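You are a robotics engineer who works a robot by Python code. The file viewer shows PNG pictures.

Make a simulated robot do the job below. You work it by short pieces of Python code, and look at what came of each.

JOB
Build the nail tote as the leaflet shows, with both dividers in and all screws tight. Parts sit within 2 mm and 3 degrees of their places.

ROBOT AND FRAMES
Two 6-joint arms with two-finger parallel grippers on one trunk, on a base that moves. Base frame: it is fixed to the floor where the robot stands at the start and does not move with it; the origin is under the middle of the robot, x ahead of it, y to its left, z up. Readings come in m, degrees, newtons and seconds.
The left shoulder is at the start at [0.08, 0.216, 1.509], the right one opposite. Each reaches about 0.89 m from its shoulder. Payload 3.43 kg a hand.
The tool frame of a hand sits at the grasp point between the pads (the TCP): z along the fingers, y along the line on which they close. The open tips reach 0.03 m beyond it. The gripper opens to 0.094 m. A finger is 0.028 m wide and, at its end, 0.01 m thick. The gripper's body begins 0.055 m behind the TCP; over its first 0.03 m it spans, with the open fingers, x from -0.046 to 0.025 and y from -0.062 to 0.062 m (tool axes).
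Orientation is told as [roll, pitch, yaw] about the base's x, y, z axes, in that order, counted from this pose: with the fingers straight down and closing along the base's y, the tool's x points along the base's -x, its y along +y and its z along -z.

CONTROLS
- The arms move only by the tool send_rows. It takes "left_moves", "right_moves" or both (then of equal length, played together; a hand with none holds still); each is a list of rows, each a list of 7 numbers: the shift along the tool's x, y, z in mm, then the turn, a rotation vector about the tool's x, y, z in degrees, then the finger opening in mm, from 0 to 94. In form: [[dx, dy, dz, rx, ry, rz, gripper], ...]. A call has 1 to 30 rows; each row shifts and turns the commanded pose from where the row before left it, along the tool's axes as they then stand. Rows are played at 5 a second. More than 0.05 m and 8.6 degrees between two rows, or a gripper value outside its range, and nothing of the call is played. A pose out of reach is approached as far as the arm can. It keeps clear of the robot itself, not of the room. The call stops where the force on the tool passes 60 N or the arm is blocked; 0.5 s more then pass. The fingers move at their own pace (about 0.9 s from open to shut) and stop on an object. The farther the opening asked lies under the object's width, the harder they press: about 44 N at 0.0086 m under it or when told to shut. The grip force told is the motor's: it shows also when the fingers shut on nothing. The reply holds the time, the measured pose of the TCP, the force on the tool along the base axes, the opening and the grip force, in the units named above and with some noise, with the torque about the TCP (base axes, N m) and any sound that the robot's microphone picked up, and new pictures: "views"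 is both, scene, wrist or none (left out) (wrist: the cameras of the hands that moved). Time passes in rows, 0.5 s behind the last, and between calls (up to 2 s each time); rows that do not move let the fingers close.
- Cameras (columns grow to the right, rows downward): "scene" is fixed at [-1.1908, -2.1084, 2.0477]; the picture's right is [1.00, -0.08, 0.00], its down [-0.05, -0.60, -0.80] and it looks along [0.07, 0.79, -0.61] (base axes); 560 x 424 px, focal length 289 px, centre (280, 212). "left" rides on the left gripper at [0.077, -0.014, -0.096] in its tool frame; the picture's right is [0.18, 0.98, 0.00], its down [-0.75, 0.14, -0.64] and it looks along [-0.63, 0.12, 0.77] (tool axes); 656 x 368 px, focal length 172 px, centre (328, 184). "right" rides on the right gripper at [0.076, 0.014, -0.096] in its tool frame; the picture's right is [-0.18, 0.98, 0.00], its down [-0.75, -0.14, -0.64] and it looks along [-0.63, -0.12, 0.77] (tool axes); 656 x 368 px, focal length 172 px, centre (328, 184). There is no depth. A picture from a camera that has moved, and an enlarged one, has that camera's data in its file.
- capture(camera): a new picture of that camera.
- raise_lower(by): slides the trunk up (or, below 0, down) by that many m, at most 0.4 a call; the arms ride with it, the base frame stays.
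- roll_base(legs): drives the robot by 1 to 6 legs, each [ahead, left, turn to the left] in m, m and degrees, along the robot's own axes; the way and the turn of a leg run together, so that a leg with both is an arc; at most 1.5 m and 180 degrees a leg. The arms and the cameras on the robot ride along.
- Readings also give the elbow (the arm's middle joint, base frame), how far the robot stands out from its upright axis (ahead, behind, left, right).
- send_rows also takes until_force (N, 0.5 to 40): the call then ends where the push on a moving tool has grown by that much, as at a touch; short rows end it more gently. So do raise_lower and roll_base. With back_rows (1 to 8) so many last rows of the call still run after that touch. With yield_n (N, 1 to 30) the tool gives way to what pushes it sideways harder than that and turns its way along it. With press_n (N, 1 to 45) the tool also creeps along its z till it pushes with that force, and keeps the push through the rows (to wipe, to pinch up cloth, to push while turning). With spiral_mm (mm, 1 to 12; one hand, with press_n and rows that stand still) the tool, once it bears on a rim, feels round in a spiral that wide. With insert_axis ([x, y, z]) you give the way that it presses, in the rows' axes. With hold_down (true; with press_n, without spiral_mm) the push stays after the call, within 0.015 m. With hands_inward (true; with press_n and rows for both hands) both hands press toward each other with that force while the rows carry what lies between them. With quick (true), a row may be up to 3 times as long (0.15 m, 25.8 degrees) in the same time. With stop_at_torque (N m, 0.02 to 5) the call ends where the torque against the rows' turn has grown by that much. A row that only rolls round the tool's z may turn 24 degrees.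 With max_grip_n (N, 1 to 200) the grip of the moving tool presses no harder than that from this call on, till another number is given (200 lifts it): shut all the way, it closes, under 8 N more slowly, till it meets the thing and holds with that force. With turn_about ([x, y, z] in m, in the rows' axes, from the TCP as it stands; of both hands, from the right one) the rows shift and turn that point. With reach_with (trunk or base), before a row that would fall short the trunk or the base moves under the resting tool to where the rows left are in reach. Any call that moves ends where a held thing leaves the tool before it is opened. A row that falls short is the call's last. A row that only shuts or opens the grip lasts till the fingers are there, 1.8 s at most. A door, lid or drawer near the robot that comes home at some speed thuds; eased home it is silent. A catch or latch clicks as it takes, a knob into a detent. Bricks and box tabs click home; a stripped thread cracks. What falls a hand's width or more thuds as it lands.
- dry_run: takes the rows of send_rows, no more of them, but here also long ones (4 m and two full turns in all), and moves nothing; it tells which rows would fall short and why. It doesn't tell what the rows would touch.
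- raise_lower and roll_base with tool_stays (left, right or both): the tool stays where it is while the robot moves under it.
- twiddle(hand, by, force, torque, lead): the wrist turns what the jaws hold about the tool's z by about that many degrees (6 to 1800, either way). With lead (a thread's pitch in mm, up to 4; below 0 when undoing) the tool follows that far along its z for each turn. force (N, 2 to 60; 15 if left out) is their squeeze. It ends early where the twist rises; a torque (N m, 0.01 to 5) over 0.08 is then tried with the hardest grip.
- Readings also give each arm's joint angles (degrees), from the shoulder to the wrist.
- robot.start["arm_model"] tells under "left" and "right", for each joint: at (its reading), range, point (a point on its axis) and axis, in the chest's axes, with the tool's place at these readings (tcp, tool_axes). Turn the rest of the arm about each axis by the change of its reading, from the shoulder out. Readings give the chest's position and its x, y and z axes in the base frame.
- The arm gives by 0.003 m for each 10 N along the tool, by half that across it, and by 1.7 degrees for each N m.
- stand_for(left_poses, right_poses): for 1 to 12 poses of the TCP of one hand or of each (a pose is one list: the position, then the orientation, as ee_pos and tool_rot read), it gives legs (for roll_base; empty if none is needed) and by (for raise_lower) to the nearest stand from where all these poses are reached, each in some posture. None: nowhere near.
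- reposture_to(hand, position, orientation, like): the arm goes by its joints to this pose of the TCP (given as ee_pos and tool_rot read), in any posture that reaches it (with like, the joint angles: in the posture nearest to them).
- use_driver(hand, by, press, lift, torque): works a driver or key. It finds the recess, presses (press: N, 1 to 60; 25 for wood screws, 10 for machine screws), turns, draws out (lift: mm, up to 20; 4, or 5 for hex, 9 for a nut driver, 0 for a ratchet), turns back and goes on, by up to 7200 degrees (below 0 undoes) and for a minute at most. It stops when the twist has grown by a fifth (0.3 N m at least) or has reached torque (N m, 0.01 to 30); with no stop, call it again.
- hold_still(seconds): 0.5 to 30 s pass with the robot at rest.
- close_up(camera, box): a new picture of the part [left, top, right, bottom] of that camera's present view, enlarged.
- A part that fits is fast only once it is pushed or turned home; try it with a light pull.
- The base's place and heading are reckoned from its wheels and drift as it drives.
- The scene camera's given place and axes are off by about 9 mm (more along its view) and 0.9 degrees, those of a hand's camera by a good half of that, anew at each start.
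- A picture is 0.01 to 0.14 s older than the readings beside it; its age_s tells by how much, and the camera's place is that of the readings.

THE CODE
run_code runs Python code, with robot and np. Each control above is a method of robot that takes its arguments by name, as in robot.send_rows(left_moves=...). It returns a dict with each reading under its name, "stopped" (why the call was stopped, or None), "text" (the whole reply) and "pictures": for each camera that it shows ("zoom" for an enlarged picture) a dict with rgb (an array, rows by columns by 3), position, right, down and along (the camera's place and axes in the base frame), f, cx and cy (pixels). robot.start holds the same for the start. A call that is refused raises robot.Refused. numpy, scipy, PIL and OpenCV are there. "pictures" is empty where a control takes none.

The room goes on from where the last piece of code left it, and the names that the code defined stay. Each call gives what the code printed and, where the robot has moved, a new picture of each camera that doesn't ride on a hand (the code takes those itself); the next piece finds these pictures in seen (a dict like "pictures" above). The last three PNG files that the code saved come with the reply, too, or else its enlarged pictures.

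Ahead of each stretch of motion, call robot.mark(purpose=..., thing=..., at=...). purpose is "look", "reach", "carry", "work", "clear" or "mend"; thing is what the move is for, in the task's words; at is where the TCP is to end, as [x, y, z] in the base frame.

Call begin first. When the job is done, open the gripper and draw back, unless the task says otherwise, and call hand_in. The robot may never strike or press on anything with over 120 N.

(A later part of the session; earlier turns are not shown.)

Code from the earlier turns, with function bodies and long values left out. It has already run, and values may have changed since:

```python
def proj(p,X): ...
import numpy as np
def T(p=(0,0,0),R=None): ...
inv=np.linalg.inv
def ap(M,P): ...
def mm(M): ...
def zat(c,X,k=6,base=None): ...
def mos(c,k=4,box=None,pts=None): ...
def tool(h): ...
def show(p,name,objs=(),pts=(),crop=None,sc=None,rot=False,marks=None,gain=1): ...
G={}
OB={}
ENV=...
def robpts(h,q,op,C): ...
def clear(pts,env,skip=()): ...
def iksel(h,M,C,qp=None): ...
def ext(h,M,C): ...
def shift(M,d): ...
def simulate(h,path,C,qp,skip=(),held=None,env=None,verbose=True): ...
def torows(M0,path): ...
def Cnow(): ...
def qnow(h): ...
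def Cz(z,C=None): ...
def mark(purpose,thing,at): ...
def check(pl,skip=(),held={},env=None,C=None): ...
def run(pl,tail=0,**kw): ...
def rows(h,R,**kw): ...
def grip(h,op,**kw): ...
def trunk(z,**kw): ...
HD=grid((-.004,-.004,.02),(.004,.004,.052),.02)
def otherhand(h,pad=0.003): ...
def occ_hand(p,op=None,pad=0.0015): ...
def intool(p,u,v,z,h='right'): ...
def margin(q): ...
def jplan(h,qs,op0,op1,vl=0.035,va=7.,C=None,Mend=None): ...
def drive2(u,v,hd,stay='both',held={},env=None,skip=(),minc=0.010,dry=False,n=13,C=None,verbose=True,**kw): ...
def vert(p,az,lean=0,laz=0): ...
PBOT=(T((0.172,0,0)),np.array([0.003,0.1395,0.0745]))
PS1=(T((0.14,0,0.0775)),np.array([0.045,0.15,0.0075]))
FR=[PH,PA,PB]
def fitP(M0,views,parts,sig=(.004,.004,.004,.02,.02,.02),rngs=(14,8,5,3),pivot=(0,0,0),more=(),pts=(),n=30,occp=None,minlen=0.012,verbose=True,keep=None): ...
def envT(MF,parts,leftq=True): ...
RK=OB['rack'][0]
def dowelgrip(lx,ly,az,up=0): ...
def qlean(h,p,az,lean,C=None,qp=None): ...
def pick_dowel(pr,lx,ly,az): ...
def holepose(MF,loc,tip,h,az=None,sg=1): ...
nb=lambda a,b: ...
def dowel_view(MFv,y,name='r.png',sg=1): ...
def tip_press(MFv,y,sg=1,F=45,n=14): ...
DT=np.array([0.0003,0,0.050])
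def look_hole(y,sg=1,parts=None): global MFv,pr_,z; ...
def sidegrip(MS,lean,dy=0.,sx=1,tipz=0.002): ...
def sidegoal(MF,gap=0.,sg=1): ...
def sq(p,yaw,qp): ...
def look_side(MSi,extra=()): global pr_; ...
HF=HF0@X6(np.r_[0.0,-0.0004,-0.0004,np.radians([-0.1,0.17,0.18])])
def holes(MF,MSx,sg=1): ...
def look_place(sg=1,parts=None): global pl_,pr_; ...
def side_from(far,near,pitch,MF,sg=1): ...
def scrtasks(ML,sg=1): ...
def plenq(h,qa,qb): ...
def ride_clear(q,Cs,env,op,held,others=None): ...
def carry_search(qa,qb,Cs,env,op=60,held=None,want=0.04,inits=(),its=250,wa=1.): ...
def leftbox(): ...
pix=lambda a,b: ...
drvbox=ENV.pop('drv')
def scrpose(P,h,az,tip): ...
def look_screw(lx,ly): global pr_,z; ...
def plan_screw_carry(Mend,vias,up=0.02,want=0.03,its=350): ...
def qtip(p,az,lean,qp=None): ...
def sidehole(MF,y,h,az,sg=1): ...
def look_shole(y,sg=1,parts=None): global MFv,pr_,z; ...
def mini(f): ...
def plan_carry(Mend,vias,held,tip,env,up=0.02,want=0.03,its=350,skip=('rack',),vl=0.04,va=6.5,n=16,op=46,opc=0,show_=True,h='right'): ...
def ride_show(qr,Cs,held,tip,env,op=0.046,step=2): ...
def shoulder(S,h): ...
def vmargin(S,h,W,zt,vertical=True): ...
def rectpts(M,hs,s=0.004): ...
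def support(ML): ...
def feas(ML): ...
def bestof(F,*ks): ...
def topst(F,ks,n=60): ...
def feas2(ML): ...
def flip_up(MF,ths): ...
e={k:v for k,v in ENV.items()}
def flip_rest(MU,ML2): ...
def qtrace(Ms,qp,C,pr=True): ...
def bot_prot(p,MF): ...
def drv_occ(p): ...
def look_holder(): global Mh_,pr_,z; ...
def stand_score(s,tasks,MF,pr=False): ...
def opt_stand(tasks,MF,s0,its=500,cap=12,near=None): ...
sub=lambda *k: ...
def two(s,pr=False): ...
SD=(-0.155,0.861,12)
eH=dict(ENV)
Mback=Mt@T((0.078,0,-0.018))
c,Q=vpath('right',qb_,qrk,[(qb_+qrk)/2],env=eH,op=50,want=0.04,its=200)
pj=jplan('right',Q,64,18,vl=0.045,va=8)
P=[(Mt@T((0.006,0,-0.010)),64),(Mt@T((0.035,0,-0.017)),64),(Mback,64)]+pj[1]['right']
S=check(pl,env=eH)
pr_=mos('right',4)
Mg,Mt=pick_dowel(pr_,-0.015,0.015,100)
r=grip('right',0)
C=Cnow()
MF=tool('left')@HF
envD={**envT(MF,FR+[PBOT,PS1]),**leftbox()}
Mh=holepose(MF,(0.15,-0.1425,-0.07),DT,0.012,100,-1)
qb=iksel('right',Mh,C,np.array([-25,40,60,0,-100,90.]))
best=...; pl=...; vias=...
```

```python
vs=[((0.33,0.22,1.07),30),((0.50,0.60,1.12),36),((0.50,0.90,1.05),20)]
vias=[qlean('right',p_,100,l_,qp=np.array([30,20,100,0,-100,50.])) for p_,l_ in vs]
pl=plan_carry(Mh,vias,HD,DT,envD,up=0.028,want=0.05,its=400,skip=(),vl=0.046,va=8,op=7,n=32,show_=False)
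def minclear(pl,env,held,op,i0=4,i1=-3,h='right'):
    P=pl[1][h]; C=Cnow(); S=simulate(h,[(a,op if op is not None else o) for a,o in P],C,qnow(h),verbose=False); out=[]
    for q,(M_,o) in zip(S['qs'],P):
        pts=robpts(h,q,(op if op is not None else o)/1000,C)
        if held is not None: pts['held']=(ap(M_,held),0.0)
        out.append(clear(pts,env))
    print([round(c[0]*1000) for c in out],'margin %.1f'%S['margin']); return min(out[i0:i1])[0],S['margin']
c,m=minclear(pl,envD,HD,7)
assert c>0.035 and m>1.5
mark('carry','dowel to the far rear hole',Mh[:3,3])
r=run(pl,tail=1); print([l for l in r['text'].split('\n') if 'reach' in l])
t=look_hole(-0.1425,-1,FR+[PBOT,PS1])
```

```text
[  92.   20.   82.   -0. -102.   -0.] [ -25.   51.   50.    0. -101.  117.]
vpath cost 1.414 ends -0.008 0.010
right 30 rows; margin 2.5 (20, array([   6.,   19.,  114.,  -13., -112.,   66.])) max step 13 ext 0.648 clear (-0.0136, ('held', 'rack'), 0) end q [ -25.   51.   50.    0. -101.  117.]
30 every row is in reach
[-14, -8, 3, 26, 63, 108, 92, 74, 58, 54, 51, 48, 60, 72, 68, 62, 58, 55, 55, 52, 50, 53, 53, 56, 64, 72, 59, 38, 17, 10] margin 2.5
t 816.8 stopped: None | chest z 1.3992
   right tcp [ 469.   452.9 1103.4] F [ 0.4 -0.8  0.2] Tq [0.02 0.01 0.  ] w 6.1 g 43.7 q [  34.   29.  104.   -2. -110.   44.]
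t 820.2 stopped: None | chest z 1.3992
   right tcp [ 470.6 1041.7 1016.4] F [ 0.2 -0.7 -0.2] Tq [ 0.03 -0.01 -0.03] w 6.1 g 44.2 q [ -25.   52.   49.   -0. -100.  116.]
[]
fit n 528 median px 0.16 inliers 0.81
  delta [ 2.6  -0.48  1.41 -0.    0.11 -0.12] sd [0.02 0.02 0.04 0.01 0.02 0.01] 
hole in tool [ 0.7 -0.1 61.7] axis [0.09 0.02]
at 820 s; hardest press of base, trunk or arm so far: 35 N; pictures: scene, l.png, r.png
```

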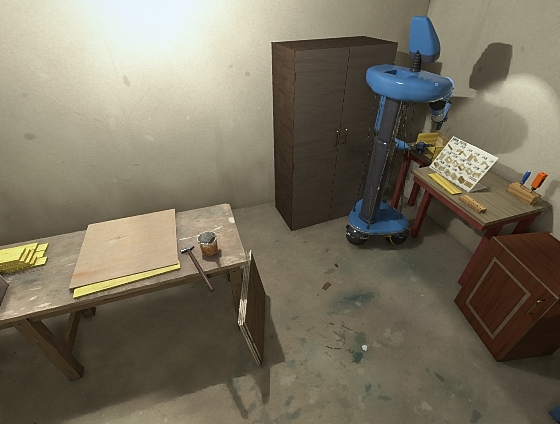

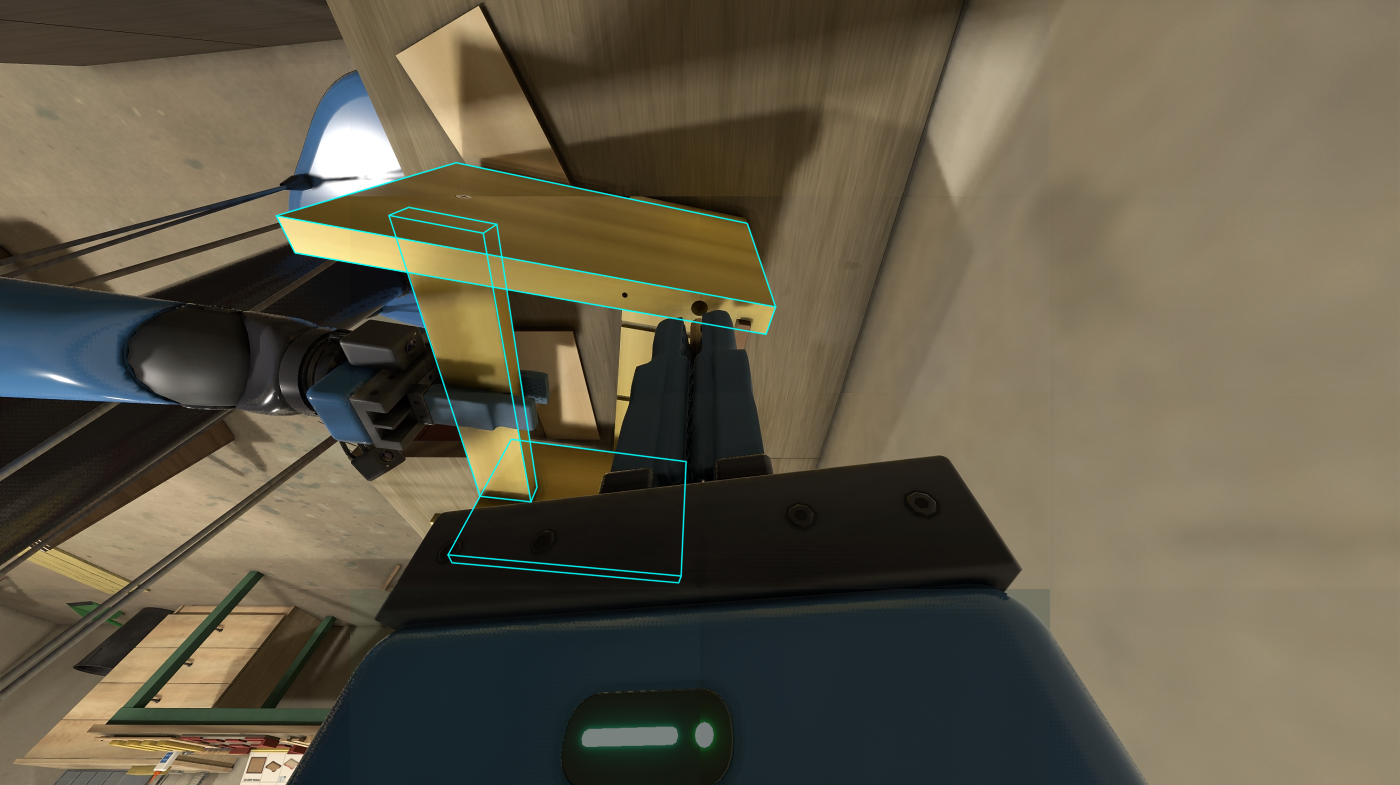

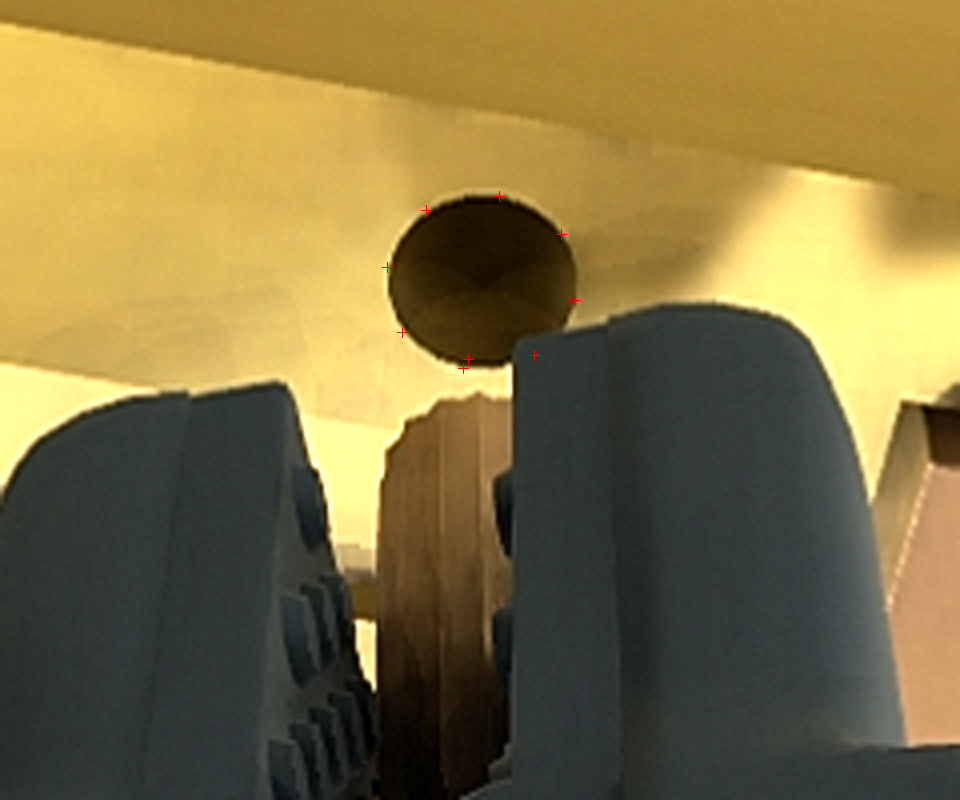

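```python
Mt=tool('right'); MFl=tool('left')@HF
hole=ap(MFl,(0.15,-0.1425,-0.07)); zl=zat('left',hole,6); u,v=proj(zl,hole)
show(zl,'l.png',pts=[ap(MFl,(0.15,-0.1425,-0.07-h)) for h in (0,0.01,0.02,0.03)]+[ap(MFl,(0.15,-0.135,-0.07))],crop=(u-140,v-70,u+50,v+70),sc=5,gain=1.5)
print(ap(inv(MFl),ap(Mt,DT)))
```

```text
[ 0.1523 -0.143  -0.0806]
at 820 s; hardest press of base, trunk or arm so far: 35 N; pictures: l.png
```

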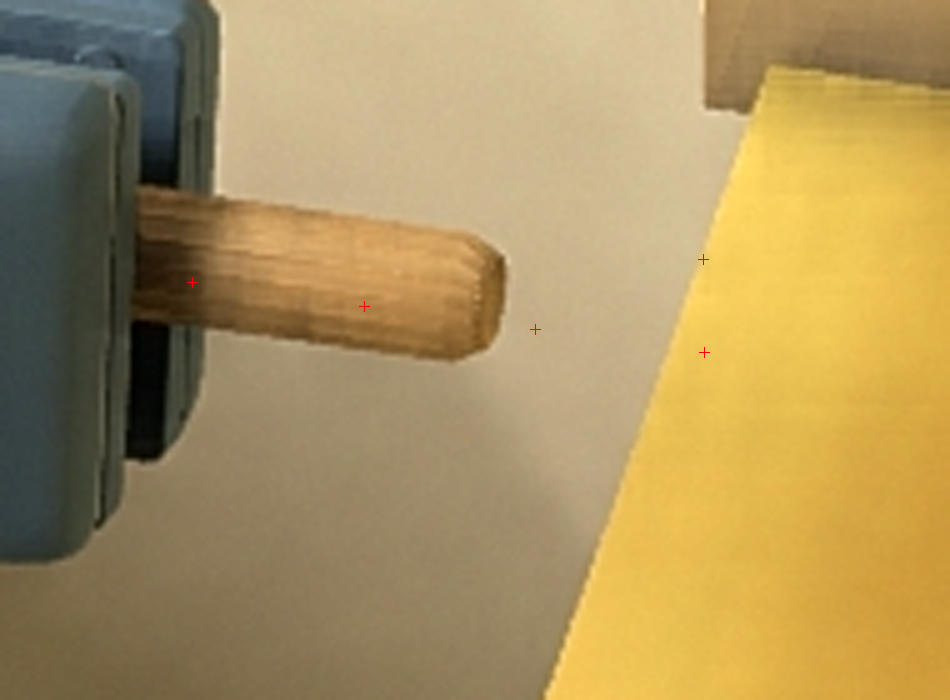

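```python
mark('work','push the dowel into the far rear hole',tool('right')[:3,3]-np.array([0,0,0.03]))
z0=tool('right')[2,3]
r=rows('right',[[1.5,0,3,0,0,0,0],[0,0,3,0,0,0,0],[0,0,3,0,0,0,0],[0,0,3,0,0,0,0]]+[[0,0,4,0,0,0,0]]*5,until_force=20)
print('moved',(z0-tool('right')[2,3])*1000)
MFl=tool('left')@HF
def ldowel(y,name='l.png'):
    MFl=tool('left')@HF; hole=ap(MFl,(0.15,y,-0.07)); zl=zat('left',hole,6); u,v=proj(zl,hole)
    show(zl,name,pts=[ap(MFl,(0.15,y,-0.07-h)) for h in (0,0.01,0.02,0.03)],crop=(u-140,v-70,u+50,v+70),sc=5,gain=1.5)
ldowel(-0.1425)
```

```text
t 822.3 stopped: None | chest z 1.399
   right tcp [ 468.9 1045.   993.3] F [-3.8 -4.2 17.7] Tq [-0.11  0.12 -0.04] w 6.1 g 43.9 q [-25.  52.  43.  -0. -95. 117.]
moved 23.06943548776774
at 822 s; hardest press of base, trunk or arm so far: 35 N; pictures: scene, l.png
```

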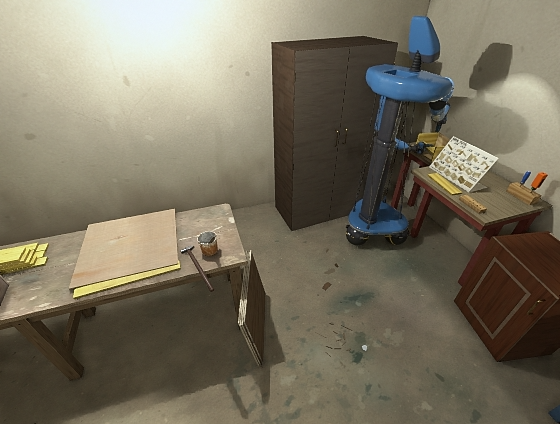

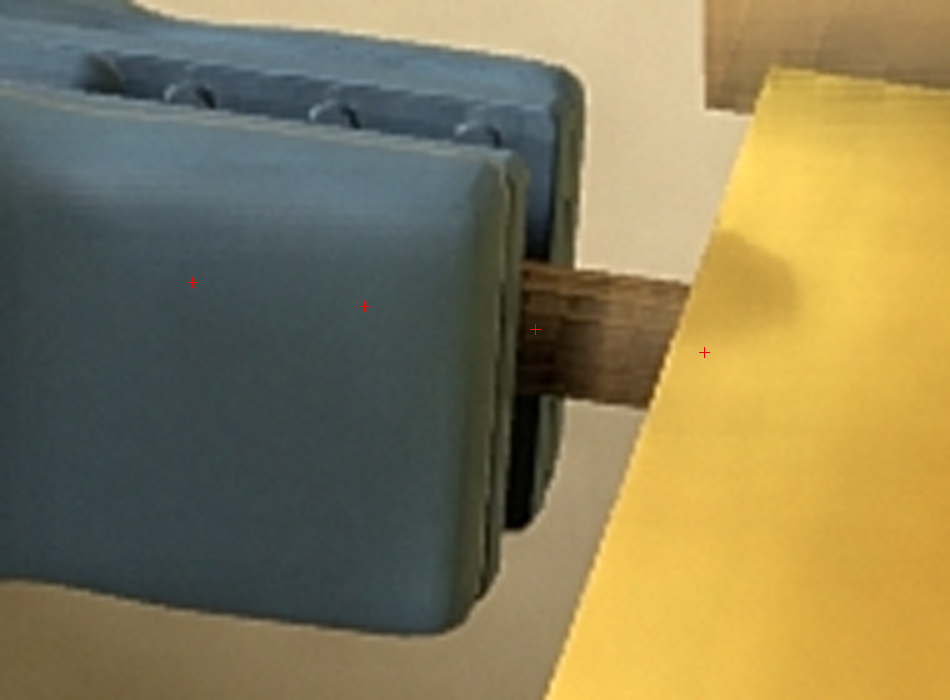

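```python
rows('right',[[0,0,-8,0,0,0,0],[0,0,0,0,0,0,14],[0,0,-8,0,0,0,14],[0,0,-7,0,0,0,14],[0,0,0,0,0,0,14]])
pr_=mos('right',4); pr_['occ']=occ_hand(pr_)+otherhand('left')
MFv=fitP(tool('left')@HF,[pr_],FR+[PBOT,PS1],(0.003,0.003,0.003,0.01,0.01,0.01),(10,6,4,3),keep=nb)
z=dowel_view(MFv,-0.1425,sg=-1); ldowel(-0.1425)
print(ap(inv(tool('right')),ap(MFv,(0.15,-0.1425,-0.07)))*1000)
```

```text
t 823.8 stopped: None | chest z 1.3989
   right tcp [ 468.6 1044.9 1008.9] F [ 0.2  0.2 -0.6] Tq [-0.01 -0.02 -0.01] w 14.3 g 0.1 q [-25.  52.  47.  -0. -98. 117.]
fit n 484 median px 0.15 inliers 0.79
  delta [ 0.9  -0.51  0.28 -0.06  0.18 -0.13] sd [0.02 0.02 0.04 0.01 0.02 0.01] 
[-1.9766 -0.2747 52.9845]
at 824 s; hardest press of base, trunk or arm so far: 35 N; pictures: scene, r.png, l.png
```

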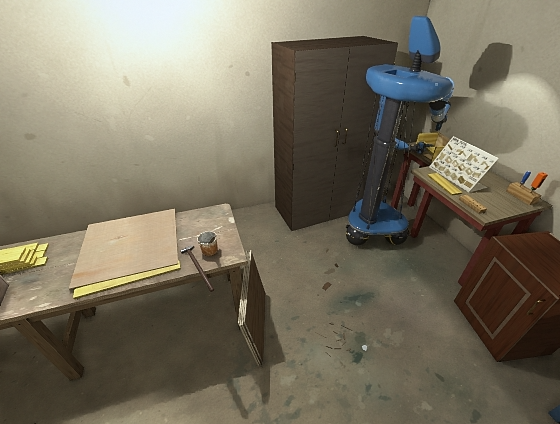

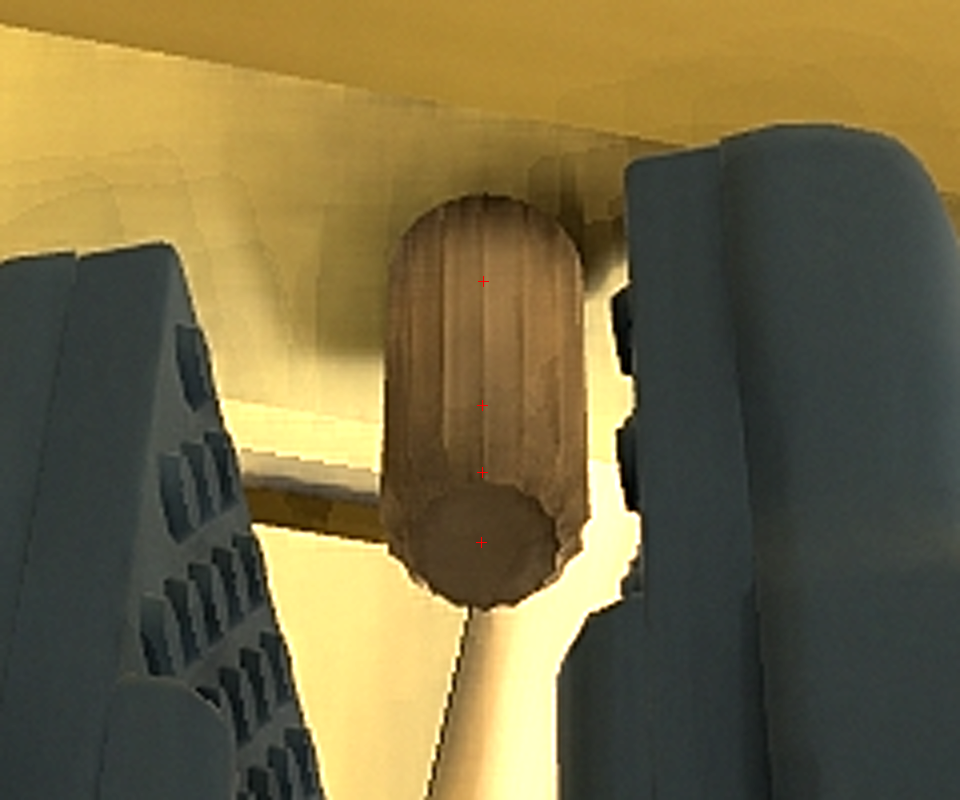

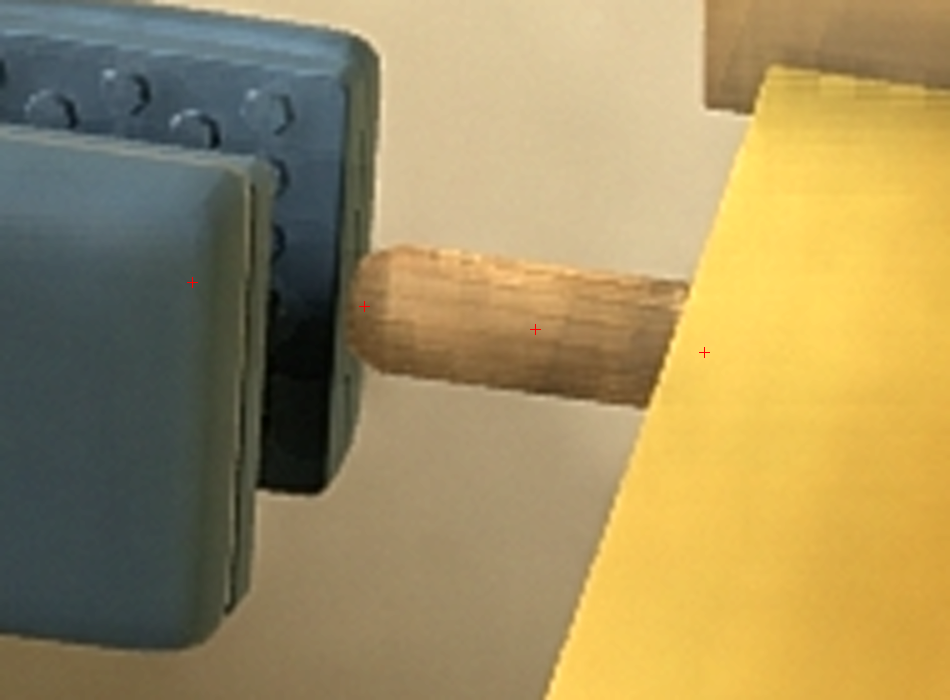

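```python
tip_press(MFv,-0.1425,sg=-1,n=16)
ldowel(-0.1425)
```

```text
top in tool [-2.  -0.2 35. ]
t 824.7 stopped: None | chest z 1.3989
   right tcp [ 462.7 1039.1 1007.1] F [-0.1  0.8  0.1] Tq [ 0.02 -0.    0.04] w 6.3 g 0.1 q [ -25.   50.   51.   -0. -100.  117.]
t 828.2 stopped: None | chest z 1.3994
   right tcp [ 461.7 1041.3  993.2] F [-7.3 -6.8 45. ] Tq [-0.14 -0.16  0.03] w 5.3 g 0.1 q [-25.  50.  48.  -1. -96. 117.]
moved 13.942078737402941
t 828.2 stopped: None | chest z 1.3994
   left tcp [306.6 931.3 886.3] F [11.3  8.1 -9.9] Tq [-0.15  0.06 -0.13] w 22.0 g 44.1 q [-39.  -9.  78.  38.  26.  56.]
at 828 s; hardest press of base, trunk or arm so far: 35 N; pictures: scene, l.png
```

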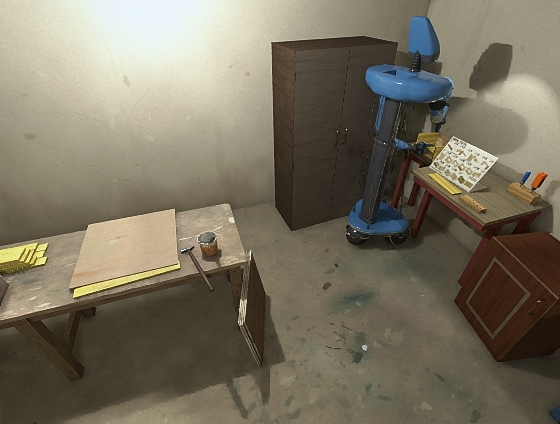

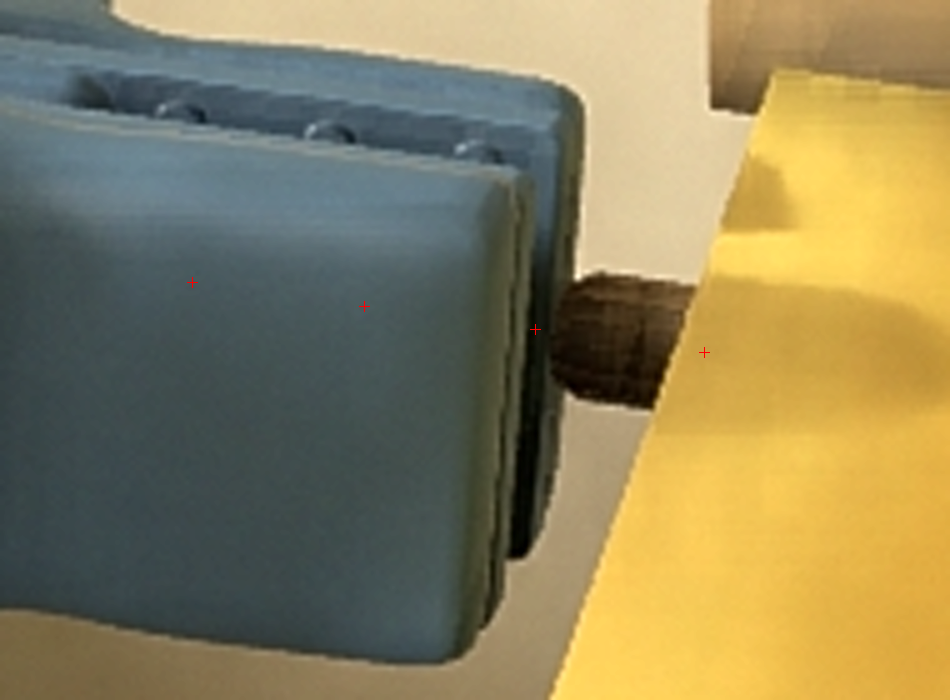

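```python
mark('clear','far rear dowel',tool('right')[:3,3]+np.array([0,0,0.095]))
rows('right',[[0,0,-14,0,0,0,6],[0,0,-12,0,0,0,6],[0,0,0,0,0,0,6]])
r=trunk(1.49,tool_stays='left'); print(r['stopped'],[l for l in r['text'].split('\n') if 'reach' in l])
ldowel(-0.1425)
C=Cnow(); MF=tool('left')@HF; print(mm(MF))
PDW2=[(T((0.15,y,-0.075)),np.array([0.004,0.004,0.005])) for y in (-0.1425,0.1425)]
envD={**envT(MF,FR+[PBOT,PS1]+PDW2),**leftbox()}; envD['easel']=e['easel']
RKn=shift(RK,[-0.0027,0.0002,0])
Mrk=vert(ap(RKn,(-0.015,-0.045,0.0495+0.028)),100)
vs=[((0.49,0.85,1.10),20),((0.50,0.58,1.13),30),((0.31,0.22,1.06),25)]
vias=[qlean('right',p_,100,l_,qp=np.array([30,20,100,0,-100,50.])) for p_,l_ in vs]
pl=plan_carry(Mrk,vias,None,(0,0,0.03),envD,up=0,want=0.05,its=400,skip=(),vl=0.047,va=8,op=18,opc=18,n=32,show_=True)
```

```text
t 829.1 stopped: None | chest z 1.3986
   right tcp [ 461.2 1039.3  994.8] F [-0.6  0.3 -0.3] Tq [0.02 0.01 0.01] w 6.4 g 0.1 q [-25.  49.  49.  -0. -98. 117.]
t 831.0 stopped: None | chest z 1.489
   left tcp [307.3 930.5 885. ] F [-1.9  1.6 -2.8] Tq [ 0.02 -0.09 -0.12] w 22.0 g 44.0 q [-39.   2.  44.  23.  46.  74.]
   right tcp [ 461.4 1041.1 1086. ] F [ 0.2 -0.5  0.1] Tq [ 0.    0.   -0.02] w 6.4 g 0.1 q [-25.  49.  49.  -0. -98. 117.]
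None []
[293.01 932.49 885.1  178.94 -18.38   0.05]
[-25.  49.  49.  -0. -98. 117.] [ 93.  35.  40.   0. -75.  -1.]
vpath cost 1.425 ends 0.091 0.013
right 28 rows; margin 3.4 (4, array([ -16.,   27.,   92.,  -24., -112.,  104.])) max step 12 ext 0.664 clear (0.013, ('fing', 'rack'), 27) end q [ 93.  35.  40.   0. -75.  -1.]
[0.463 1.019 1.056] lean 4 14.1 (0.0905, ('fing', 't5'))
[0.461 0.971 1.061] lean 12 9.2 (0.1003, ('fing', 't3'))
[0.458 0.923 1.069] lean 17 5.8 (0.1064, ('fing', 't3'))
[0.459 0.876 1.078] lean 21 3.8 (0.112, ('fing', 't3'))
[0.463 0.829 1.086] lean 23 3.4 (0.1176, ('fing', 't3'))
[0.471 0.784 1.092] lean 24 4.1 (0.1145, ('fore', 'leaf'))
[0.481 0.738 1.097] lean 25 5.5 (0.1069, ('fore', 'leaf'))
[0.49  0.692 1.101] lean 26 7.3 (0.1043, ('fore', 'leaf'))
[0.496 0.646 1.104] lean 26 9.3 (0.1025, ('body', 'wall'))
[0.499 0.6   1.107] lean 27 11.3 (0.1002, ('body', 'wall'))
[0.499 0.553 1.108] lean 28 13.3 (0.1016, ('body', 'wall'))
[0.494 0.507 1.109] lean 28 15.2 (0.1069, ('body', 'wall'))
[0.485 0.461 1.109] lean 28 16.9 (0.109, ('body', 'leaf'))
[0.472 0.417 1.107] lean 29 18.3 (0.0986, ('body', 'leaf'))
[0.453 0.374 1.105] lean 29 19.6 (0.0865, ('body', 'leaf'))
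[0.431 0.333 1.101] lean 28 20.7 (0.0749, ('body', 'leaf'))
[0.406 0.295 1.095] lean 28 21.8 (0.0522, ('fing', 'leaf'))
[0.377 0.259 1.088] lean 28 22.8 (0.0488, ('fing', 'leaf'))
[0.346 0.225 1.078] lean 27 23.9 (0.0742, ('fing', 'leaf'))
[0.313 0.195 1.065] lean 26 25.0 (0.0808, ('cam', 'leaf'))
[0.278 0.168 1.048] lean 24 26.3 (0.09, ('cam', 'leaf'))
[0.243 0.146 1.027] lean 22 27.8 (0.1116, ('cam', 'leaf'))
[0.207 0.129 1.001] lean 19 26.6 (0.1355, ('cam', 'leaf'))
[0.171 0.118 0.972] lean 16 23.2 (0.1261, ('fing', 'rack'))
[0.135 0.114 0.941] lean 12 20.2 (0.0872, ('fing', 'rack'))
[0.099 0.117 0.909] lean 7 17.5 (0.0559, ('fing', 'rack'))
[0.064 0.129 0.878] lean 2 15.0 (0.0267, ('fing', 'rack'))
[0.047 0.137 0.863] lean 0 13.8 (0.013, ('fing', 'rack'))
28 every row is in reach
at 831 s; hardest press of base, trunk or arm so far: 35 N; pictures: scene, l.png
```

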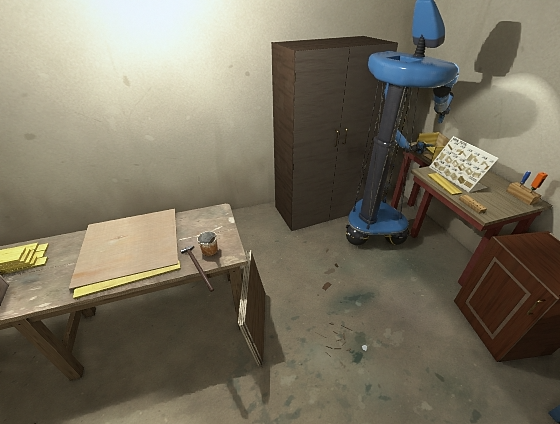

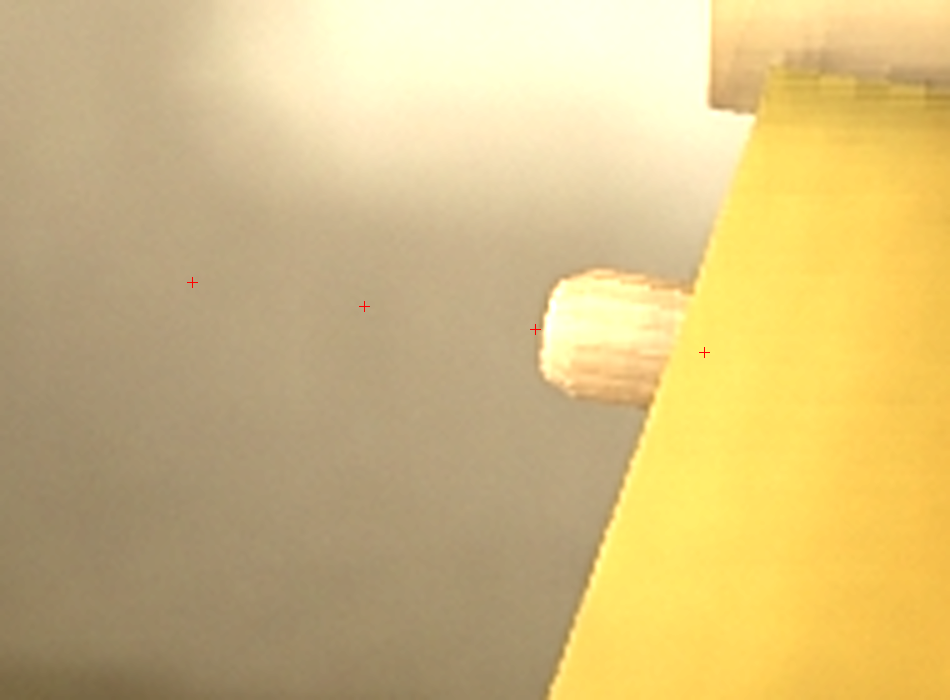

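```python
Mg=vert(ap(RKn,(-0.015,-0.045,0.0495)),100); print(ext('right',Mg,C))
P=pl[1]['right']+[(Mg,18)]
print(robot.dry_run(right_moves=torows(pl[0]['right'],P))['text'])
for zt in (1.489,1.48,1.474):
    Cc=Cz(zt,C); Mh=holepose(MF,(0.15,0.1425,-0.07),DT,0.012,100,-1); q=iksel('right',Mh,Cc,np.array([0,20,100,0,-110,90.])); print(zt,ext('right',Mg,Cc),np.round(q,1))
```

```text
0.6813350317762684
every row is in reach
1.489 0.6813350317762685 [  -0.3   17.    92.2   -0.1 -109.2   92. ]
1.48 0.6758384402141415 [  -0.3   17.3   93.4   -0.1 -110.7   92. ]
1.474 0.6722160206515345 [  -0.3   17.5   94.2   -0.1 -111.7   92. ]
at 831 s; hardest press of base, trunk or arm so far: 35 N; pictures: scene
```

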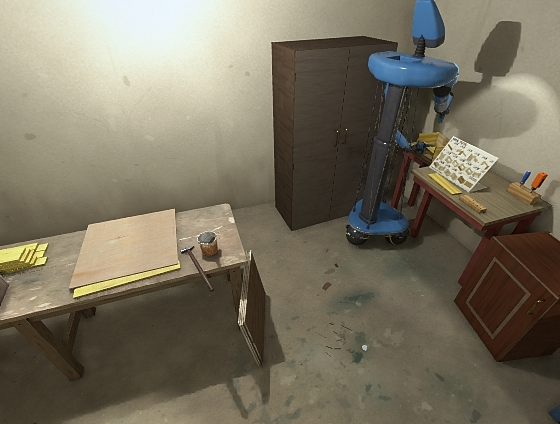

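```python
mark('reach','second rear dowel',Mg[:3,3])
r=run(pl,tail=1); print([l for l in r['text'].split('\n') if 'reach' in l])
pr_=mos('right',4); pr_['occ']=occ_hand(pr_)
Mg,Mt=pick_dowel(pr_,-0.015,-0.045,100)
```

```text
t 837.1 stopped: None | chest z 1.4889
   right tcp [ 43.2 137.5 892.2] F [ 0.2 -0.3  0.3] Tq [-0.02  0.01 -0.01] w 18.3 g 0.1 q [ 94.  36.  39.   0. -75.  -2.]
[]
fit n 9 median px 0.12 inliers 0.89
rack [ 66.15 181.02 815.59   0.     0.    -0.69] moved [ 1.25 -0.78 -0.59  0.06] sd [0.32 0.79 0.1  0.98]
top in tool [-2.7  7.  47.1]
at 837 s; hardest press of base, trunk or arm so far: 35 N; pictures: scene, r.png
```

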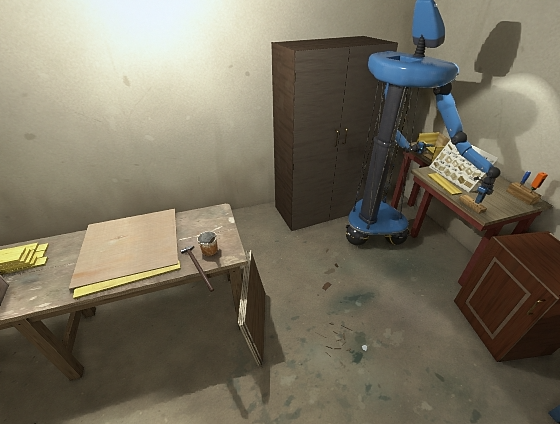

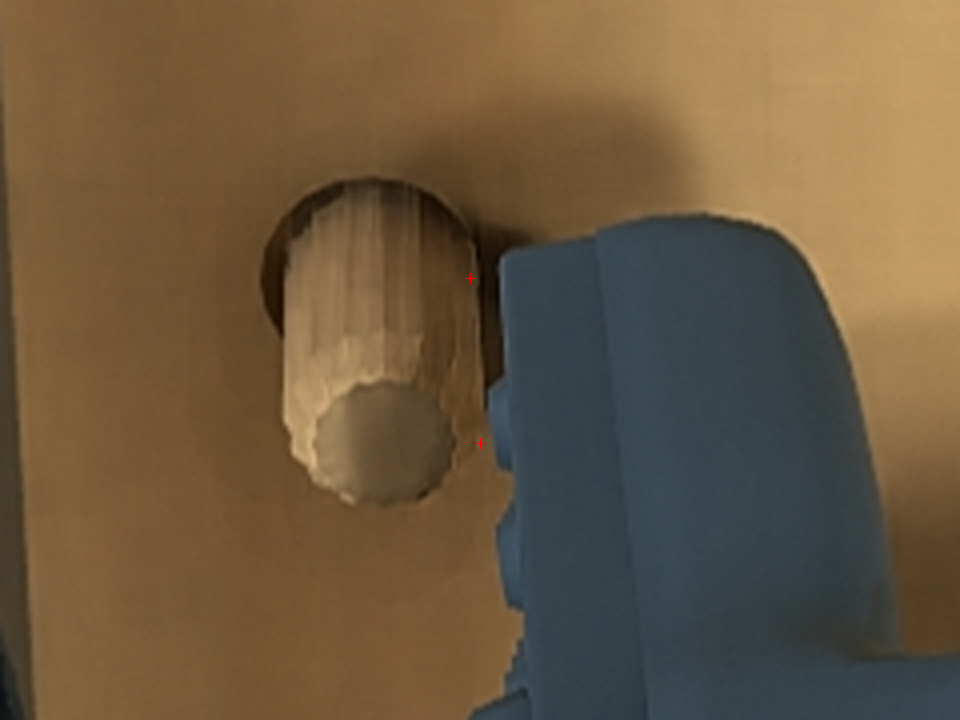

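```python
top=ap(Mt,np.array([-2.7,7,47.1])/1000); z=zat('right',top,6); top=ap(z['WO']@z['toolO'],np.array([-2.7,7,47.1])/1000); u,v=proj(z,top)
tt=intool(z,u+(384-480)/4,v+0,0.0471)*1000; th_=intool(z,u+(370-480)/4,v+(280-443)/4,0.0611)*1000; print(tt,th_)
d=(tt+th_)/2
mark('work','grip the dowel',ap(Mt,(d[0]/1000,d[1]/1000,0.027)))
rows('right',[[d[0]*0.7,d[1]*0.7,8,0,0,0,18],[d[0]*0.3,d[1]*0.3,12,0,0,0,18],[0,0,7.1,0,0,0,18],[0,0,0,0,0,0,18]])
print([l for l in G['r']['text'].split('\n') if 'reach' in l])
z=zat('right',ap(tool('right'),(0,0,0.03)),6); Mz=z['WO']@z['toolO']; u,v=proj(z,ap(Mz,(0,0,0.03)))
show(z,'r.png',pts=[ap(Mz,(0,0,0.02)),ap(Mz,(0,0,0.034))],crop=(u-120,v-90,u+120,v+90),sc=4,gain=1.4)
```

```text
[-1.9968  3.2885 47.1   ] [-2.0598  2.8467 61.1   ]
t 838.1 stopped: None | chest z 1.4889
   right tcp [ 48.  137.6 865.3] F [1.  0.4 0.2] Tq [0.02 0.03 0.01] w 18.3 g 0.1 q [ 93.  44.  17.   0. -61.  -1.]
[]
at 838 s; hardest press of base, trunk or arm so far: 35 N; pictures: scene, r.png
```

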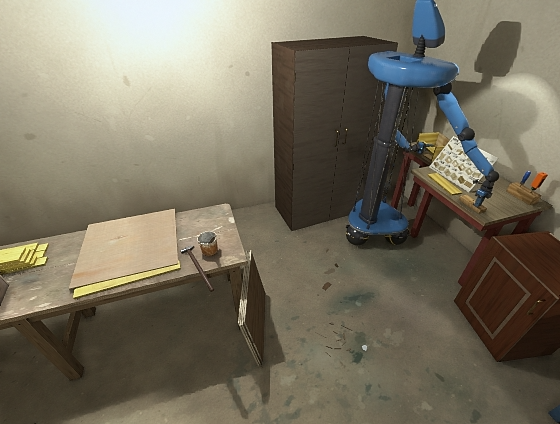

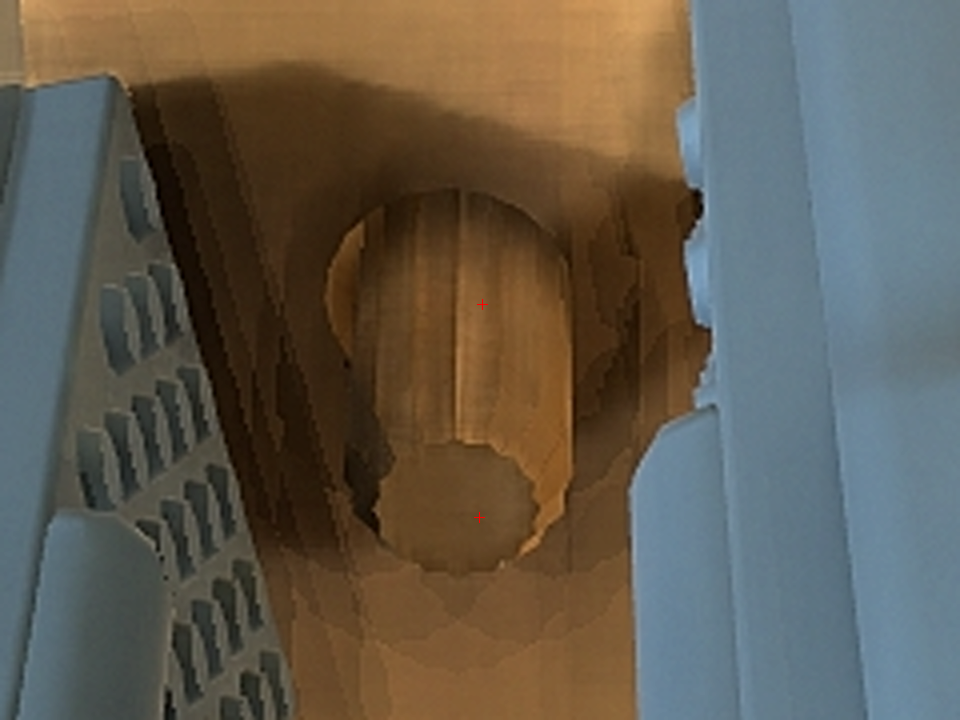

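```python
r=grip('right',0)
C=Cnow(); MF=tool('left')@HF
envD={**envT(MF,FR+[PBOT,PS1]+PDW2[:1]),**leftbox()}; envD['easel']=e['easel']
Mh=holepose(MF,(0.15,0.1425,-0.07),DT,0.012,100,-1)
vs=[((0.32,0.22,1.05),25),((0.50,0.56,1.06),18)]
vias=[qlean('right',p_,100,l_,qp=np.array([30,20,100,0,-100,50.])) for p_,l_ in vs]
pl=plan_carry(Mh,vias,HD,DT,envD,up=0.028,want=0.048,its=400,skip=(),vl=0.046,va=8,op=7,n=30,show_=True)
```

```text
t 838.9 stopped: None | chest z 1.4889
   right tcp [ 48.1 135.6 865.7] F [-0.7 -0.3  1.2] Tq [0.01 0.01 0.02] w 6.4 g 44.4 q [ 93.  43.  19.   0. -62.  -1.]
[ 93.  36.  39.  -0. -75.  -1.] [  -0.   17.   92.   -0. -109.   92.]
vpath cost 1.156 ends -0.008 0.010
right 25 rows; margin 5.8 (24, array([  -0.,   17.,   92.,   -0., -109.,   92.])) max step 17 ext 0.677 clear (-0.0146, ('held', 'rack'), 0) end q [  -0.   17.   92.   -0. -109.   92.]
[0.048 0.136 0.825] lean 0 13.9 (-0.0146, ('held', 'rack'))
[0.048 0.136 0.844] lean 0 13.9 (-0.0084, ('held', 'rack'))
[0.064 0.136 0.852] lean 3 15.1 (-0.0002, ('held', 'rack'))
[0.096 0.144 0.878] lean 10 17.7 (0.0254, ('held', 'rack'))
[0.125 0.16  0.91 ] lean 15 20.6 (0.06, ('held', 'rack'))
[0.153 0.177 0.943] lean 19 23.8 (0.101, ('held', 'rack'))
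[0.185 0.189 0.973] lean 22 27.8 (0.1167, ('body', 'leaf'))
[0.224 0.195 0.998] lean 24 27.2 (0.0977, ('body', 'leaf'))
[0.265 0.199 1.016] lean 25 26.2 (0.0748, ('cam', 'leaf'))
[0.307 0.207 1.03 ] lean 25 25.3 (0.0604, ('cam', 'leaf'))
[0.349 0.222 1.04 ] lean 25 24.4 (0.0621, ('fing', 'leaf'))
[0.388 0.245 1.046] lean 24 23.5 (0.0496, ('fing', 'leaf'))
[0.422 0.275 1.049] lean 23 22.4 (0.0511, ('body', 'leaf'))
[0.451 0.311 1.049] lean 21 21.3 (0.0649, ('body', 'leaf'))
[0.473 0.351 1.046] lean 20 20.0 (0.0791, ('body', 'leaf'))
[0.489 0.395 1.04 ] lean 18 18.7 (0.0909, ('body', 'leaf'))
[0.499 0.44  1.033] lean 16 17.4 (0.0934, ('body', 'wall'))
[0.504 0.485 1.025] lean 15 16.0 (0.0877, ('body', 'wall'))
[0.503 0.531 1.017] lean 13 14.5 (0.0852, ('body', 'wall'))
[0.497 0.577 1.007] lean 10 13.0 (0.082, ('fore', 'leaf'))
[0.486 0.622 0.998] lean 8 11.5 (0.0785, ('fore', 'leaf'))
[0.47  0.665 0.989] lean 6 9.9 (0.0743, ('body', 'leaf'))
[0.45  0.706 0.98 ] lean 4 8.3 (0.0453, ('held', 't2'))
[0.425 0.744 0.971] lean 1 6.7 (0.0144, ('held', 't2'))
[0.411 0.763 0.967] lean 0 5.8 (0.01, ('held', 't2'))
25 every row is in reach
at 839 s; hardest press of base, trunk or arm so far: 35 N; pictures: scene
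```

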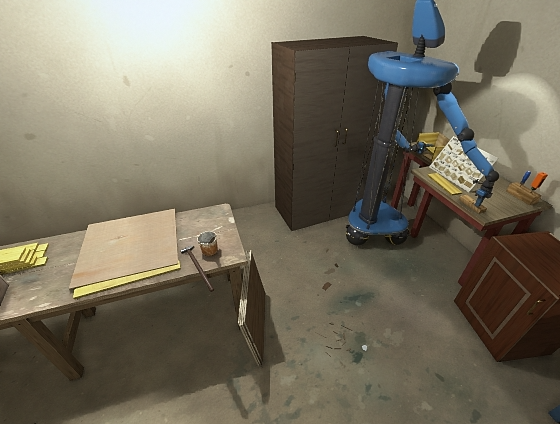

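```python
mark('carry','dowel to the near rear hole',Mh[:3,3])
r=run(pl,tail=1); print([l for l in r['text'].split('\n') if 'reach' in l])
t=look_hole(0.1425,-1,FR+[PBOT,PS1])
ldowel(0.1425,'a.png')
```

```text
t 844.5 stopped: None | chest z 1.4889
   right tcp [ 411.9  764.3 1017.3] F [-0.1 -1.  -0.1] Tq [-0.04 -0.    0.  ] w 6.4 g 43.9 q [  -0.   17.   92.   -0. -109.   92.]
[]
fit n 291 median px 0.12 inliers 0.76
  delta [ 2.09 -1.65 -0.62  0.14 -0.04 -0.02] sd [0.06 0.02 0.06 0.01 0.04 0.02] 
hole in tool [-0.7  1.9 61.8] axis [0.16 0.25]
Traceback (most recent call last):
  File "code349", line 5, in <module>
    ldowel(0.1425,'a.png')
    ~~~~~~^^^^^^^^^^^^^^^^
  File "code341", line 9, in ldowel
    show(zl,name,pts=[ap(MFl,(0.15,y,-0.07-h)) for h in (0,0.01,0.02,0.03)],crop=(u-140,v-70,u+50,v+70),sc=5,gain=1.5)
    ~~~~^^^^^^^^^^^^^^^^^^^^^^^^^^^^^^^^^^^^^^^^^^^^^^^^^^^^^^^^^^^^^^^^^^^^^^^^^^^^^^^^^^^^^^^^^^^^^^^^^^^^^^^^^^^^^^
cv2.error: OpenCV(4.12.0) /io/opencv/modules/imgproc/src/resize.cpp:4208: error: (-215:Assertion failed) !ssize.empty() in function 'resize'
at 845 s; hardest press of base, trunk or arm so far: 35 N; pictures: scene, l.png, r.png
```

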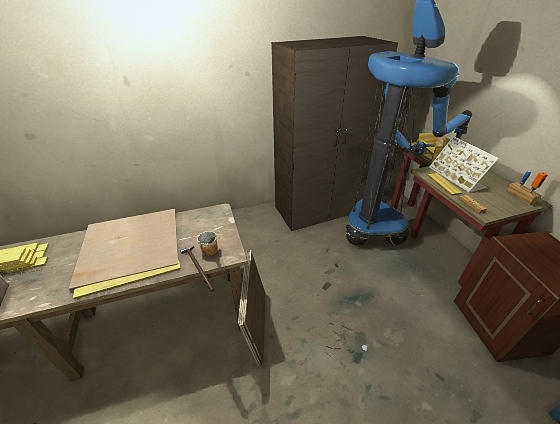

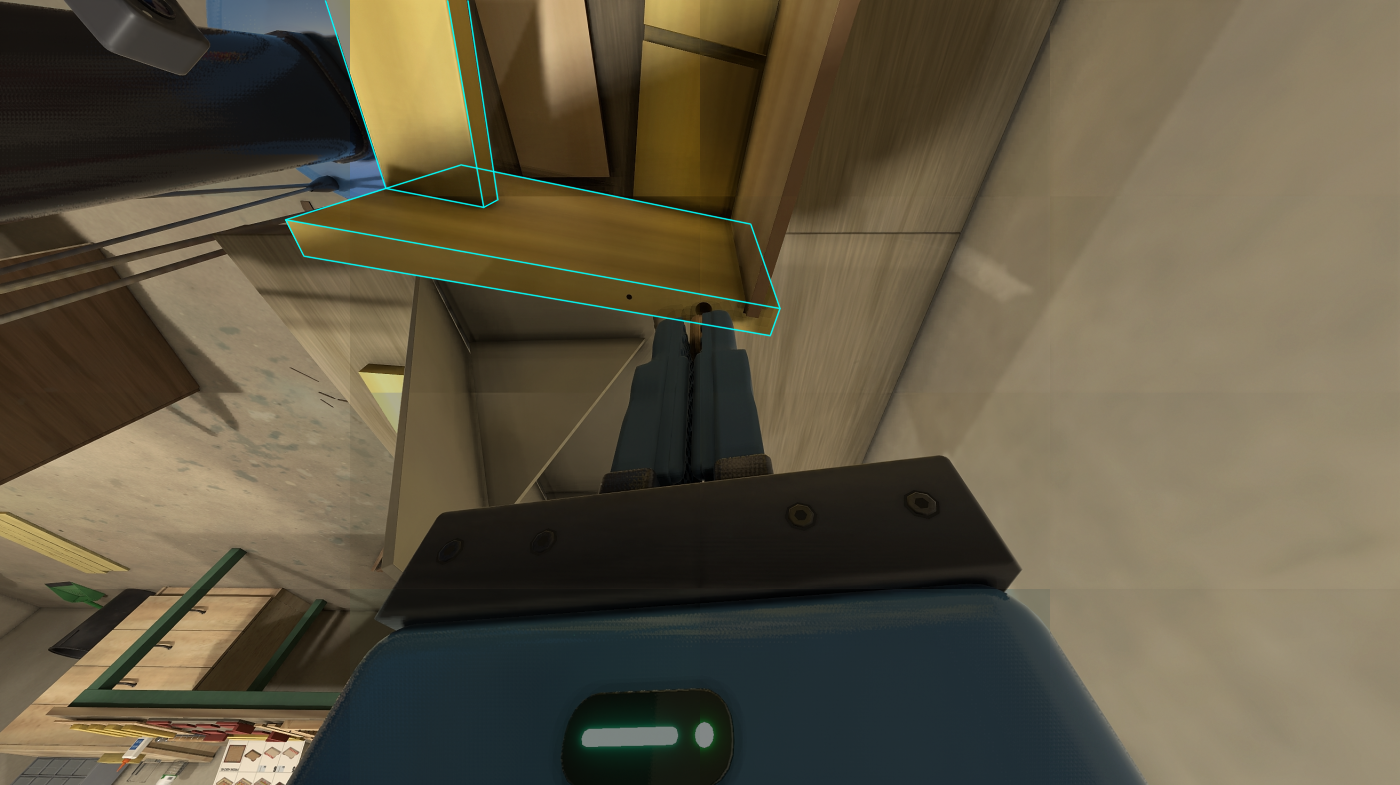

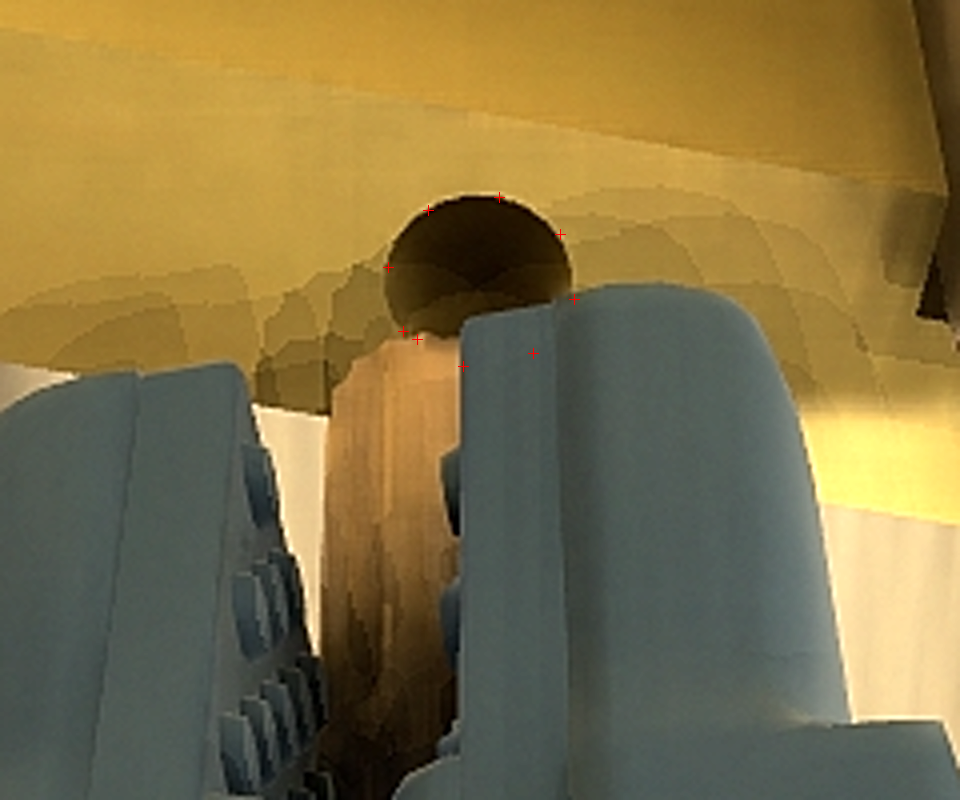

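```python
mark('work','push the dowel into the near rear hole',tool('right')[:3,3]-np.array([0,0,0.03]))
z0=tool('right')[2,3]
r=rows('right',[[-0.8,1.5,3,0,0,0,0],[0,0,3,0,0,0,0],[0,0,3,0,0,0,0],[0,0,3,0,0,0,0]]+[[0,0,4,0,0,0,0]]*5,until_force=20)
print('moved',(z0-tool('right')[2,3])*1000)
z=dowel_view(MFv,0.1425,sg=-1)
```

```text
t 847.0 stopped: stopped in row 9 (right hand): the force on the tool changed by as much as was asked; the commanded pose now lies on the row's line, as far along as the tool got | chest z 1.4887
   right tcp [413.7 762.4 994.1] F [-0.3 -0.2  0.4] Tq [ 0.   -0.04 -0.03] w 6.4 g 44.0 q [  -0.   17.   88.   -0. -105.   92.]
   > stopped in row 9 (right hand): the force on the tool changed by as much as was asked; the commanded pose now lies on the row's line, as far along as the tool got
moved 23.221430675958942
at 847 s; hardest press of base, trunk or arm so far: 35 N; pictures: scene, r.png
```

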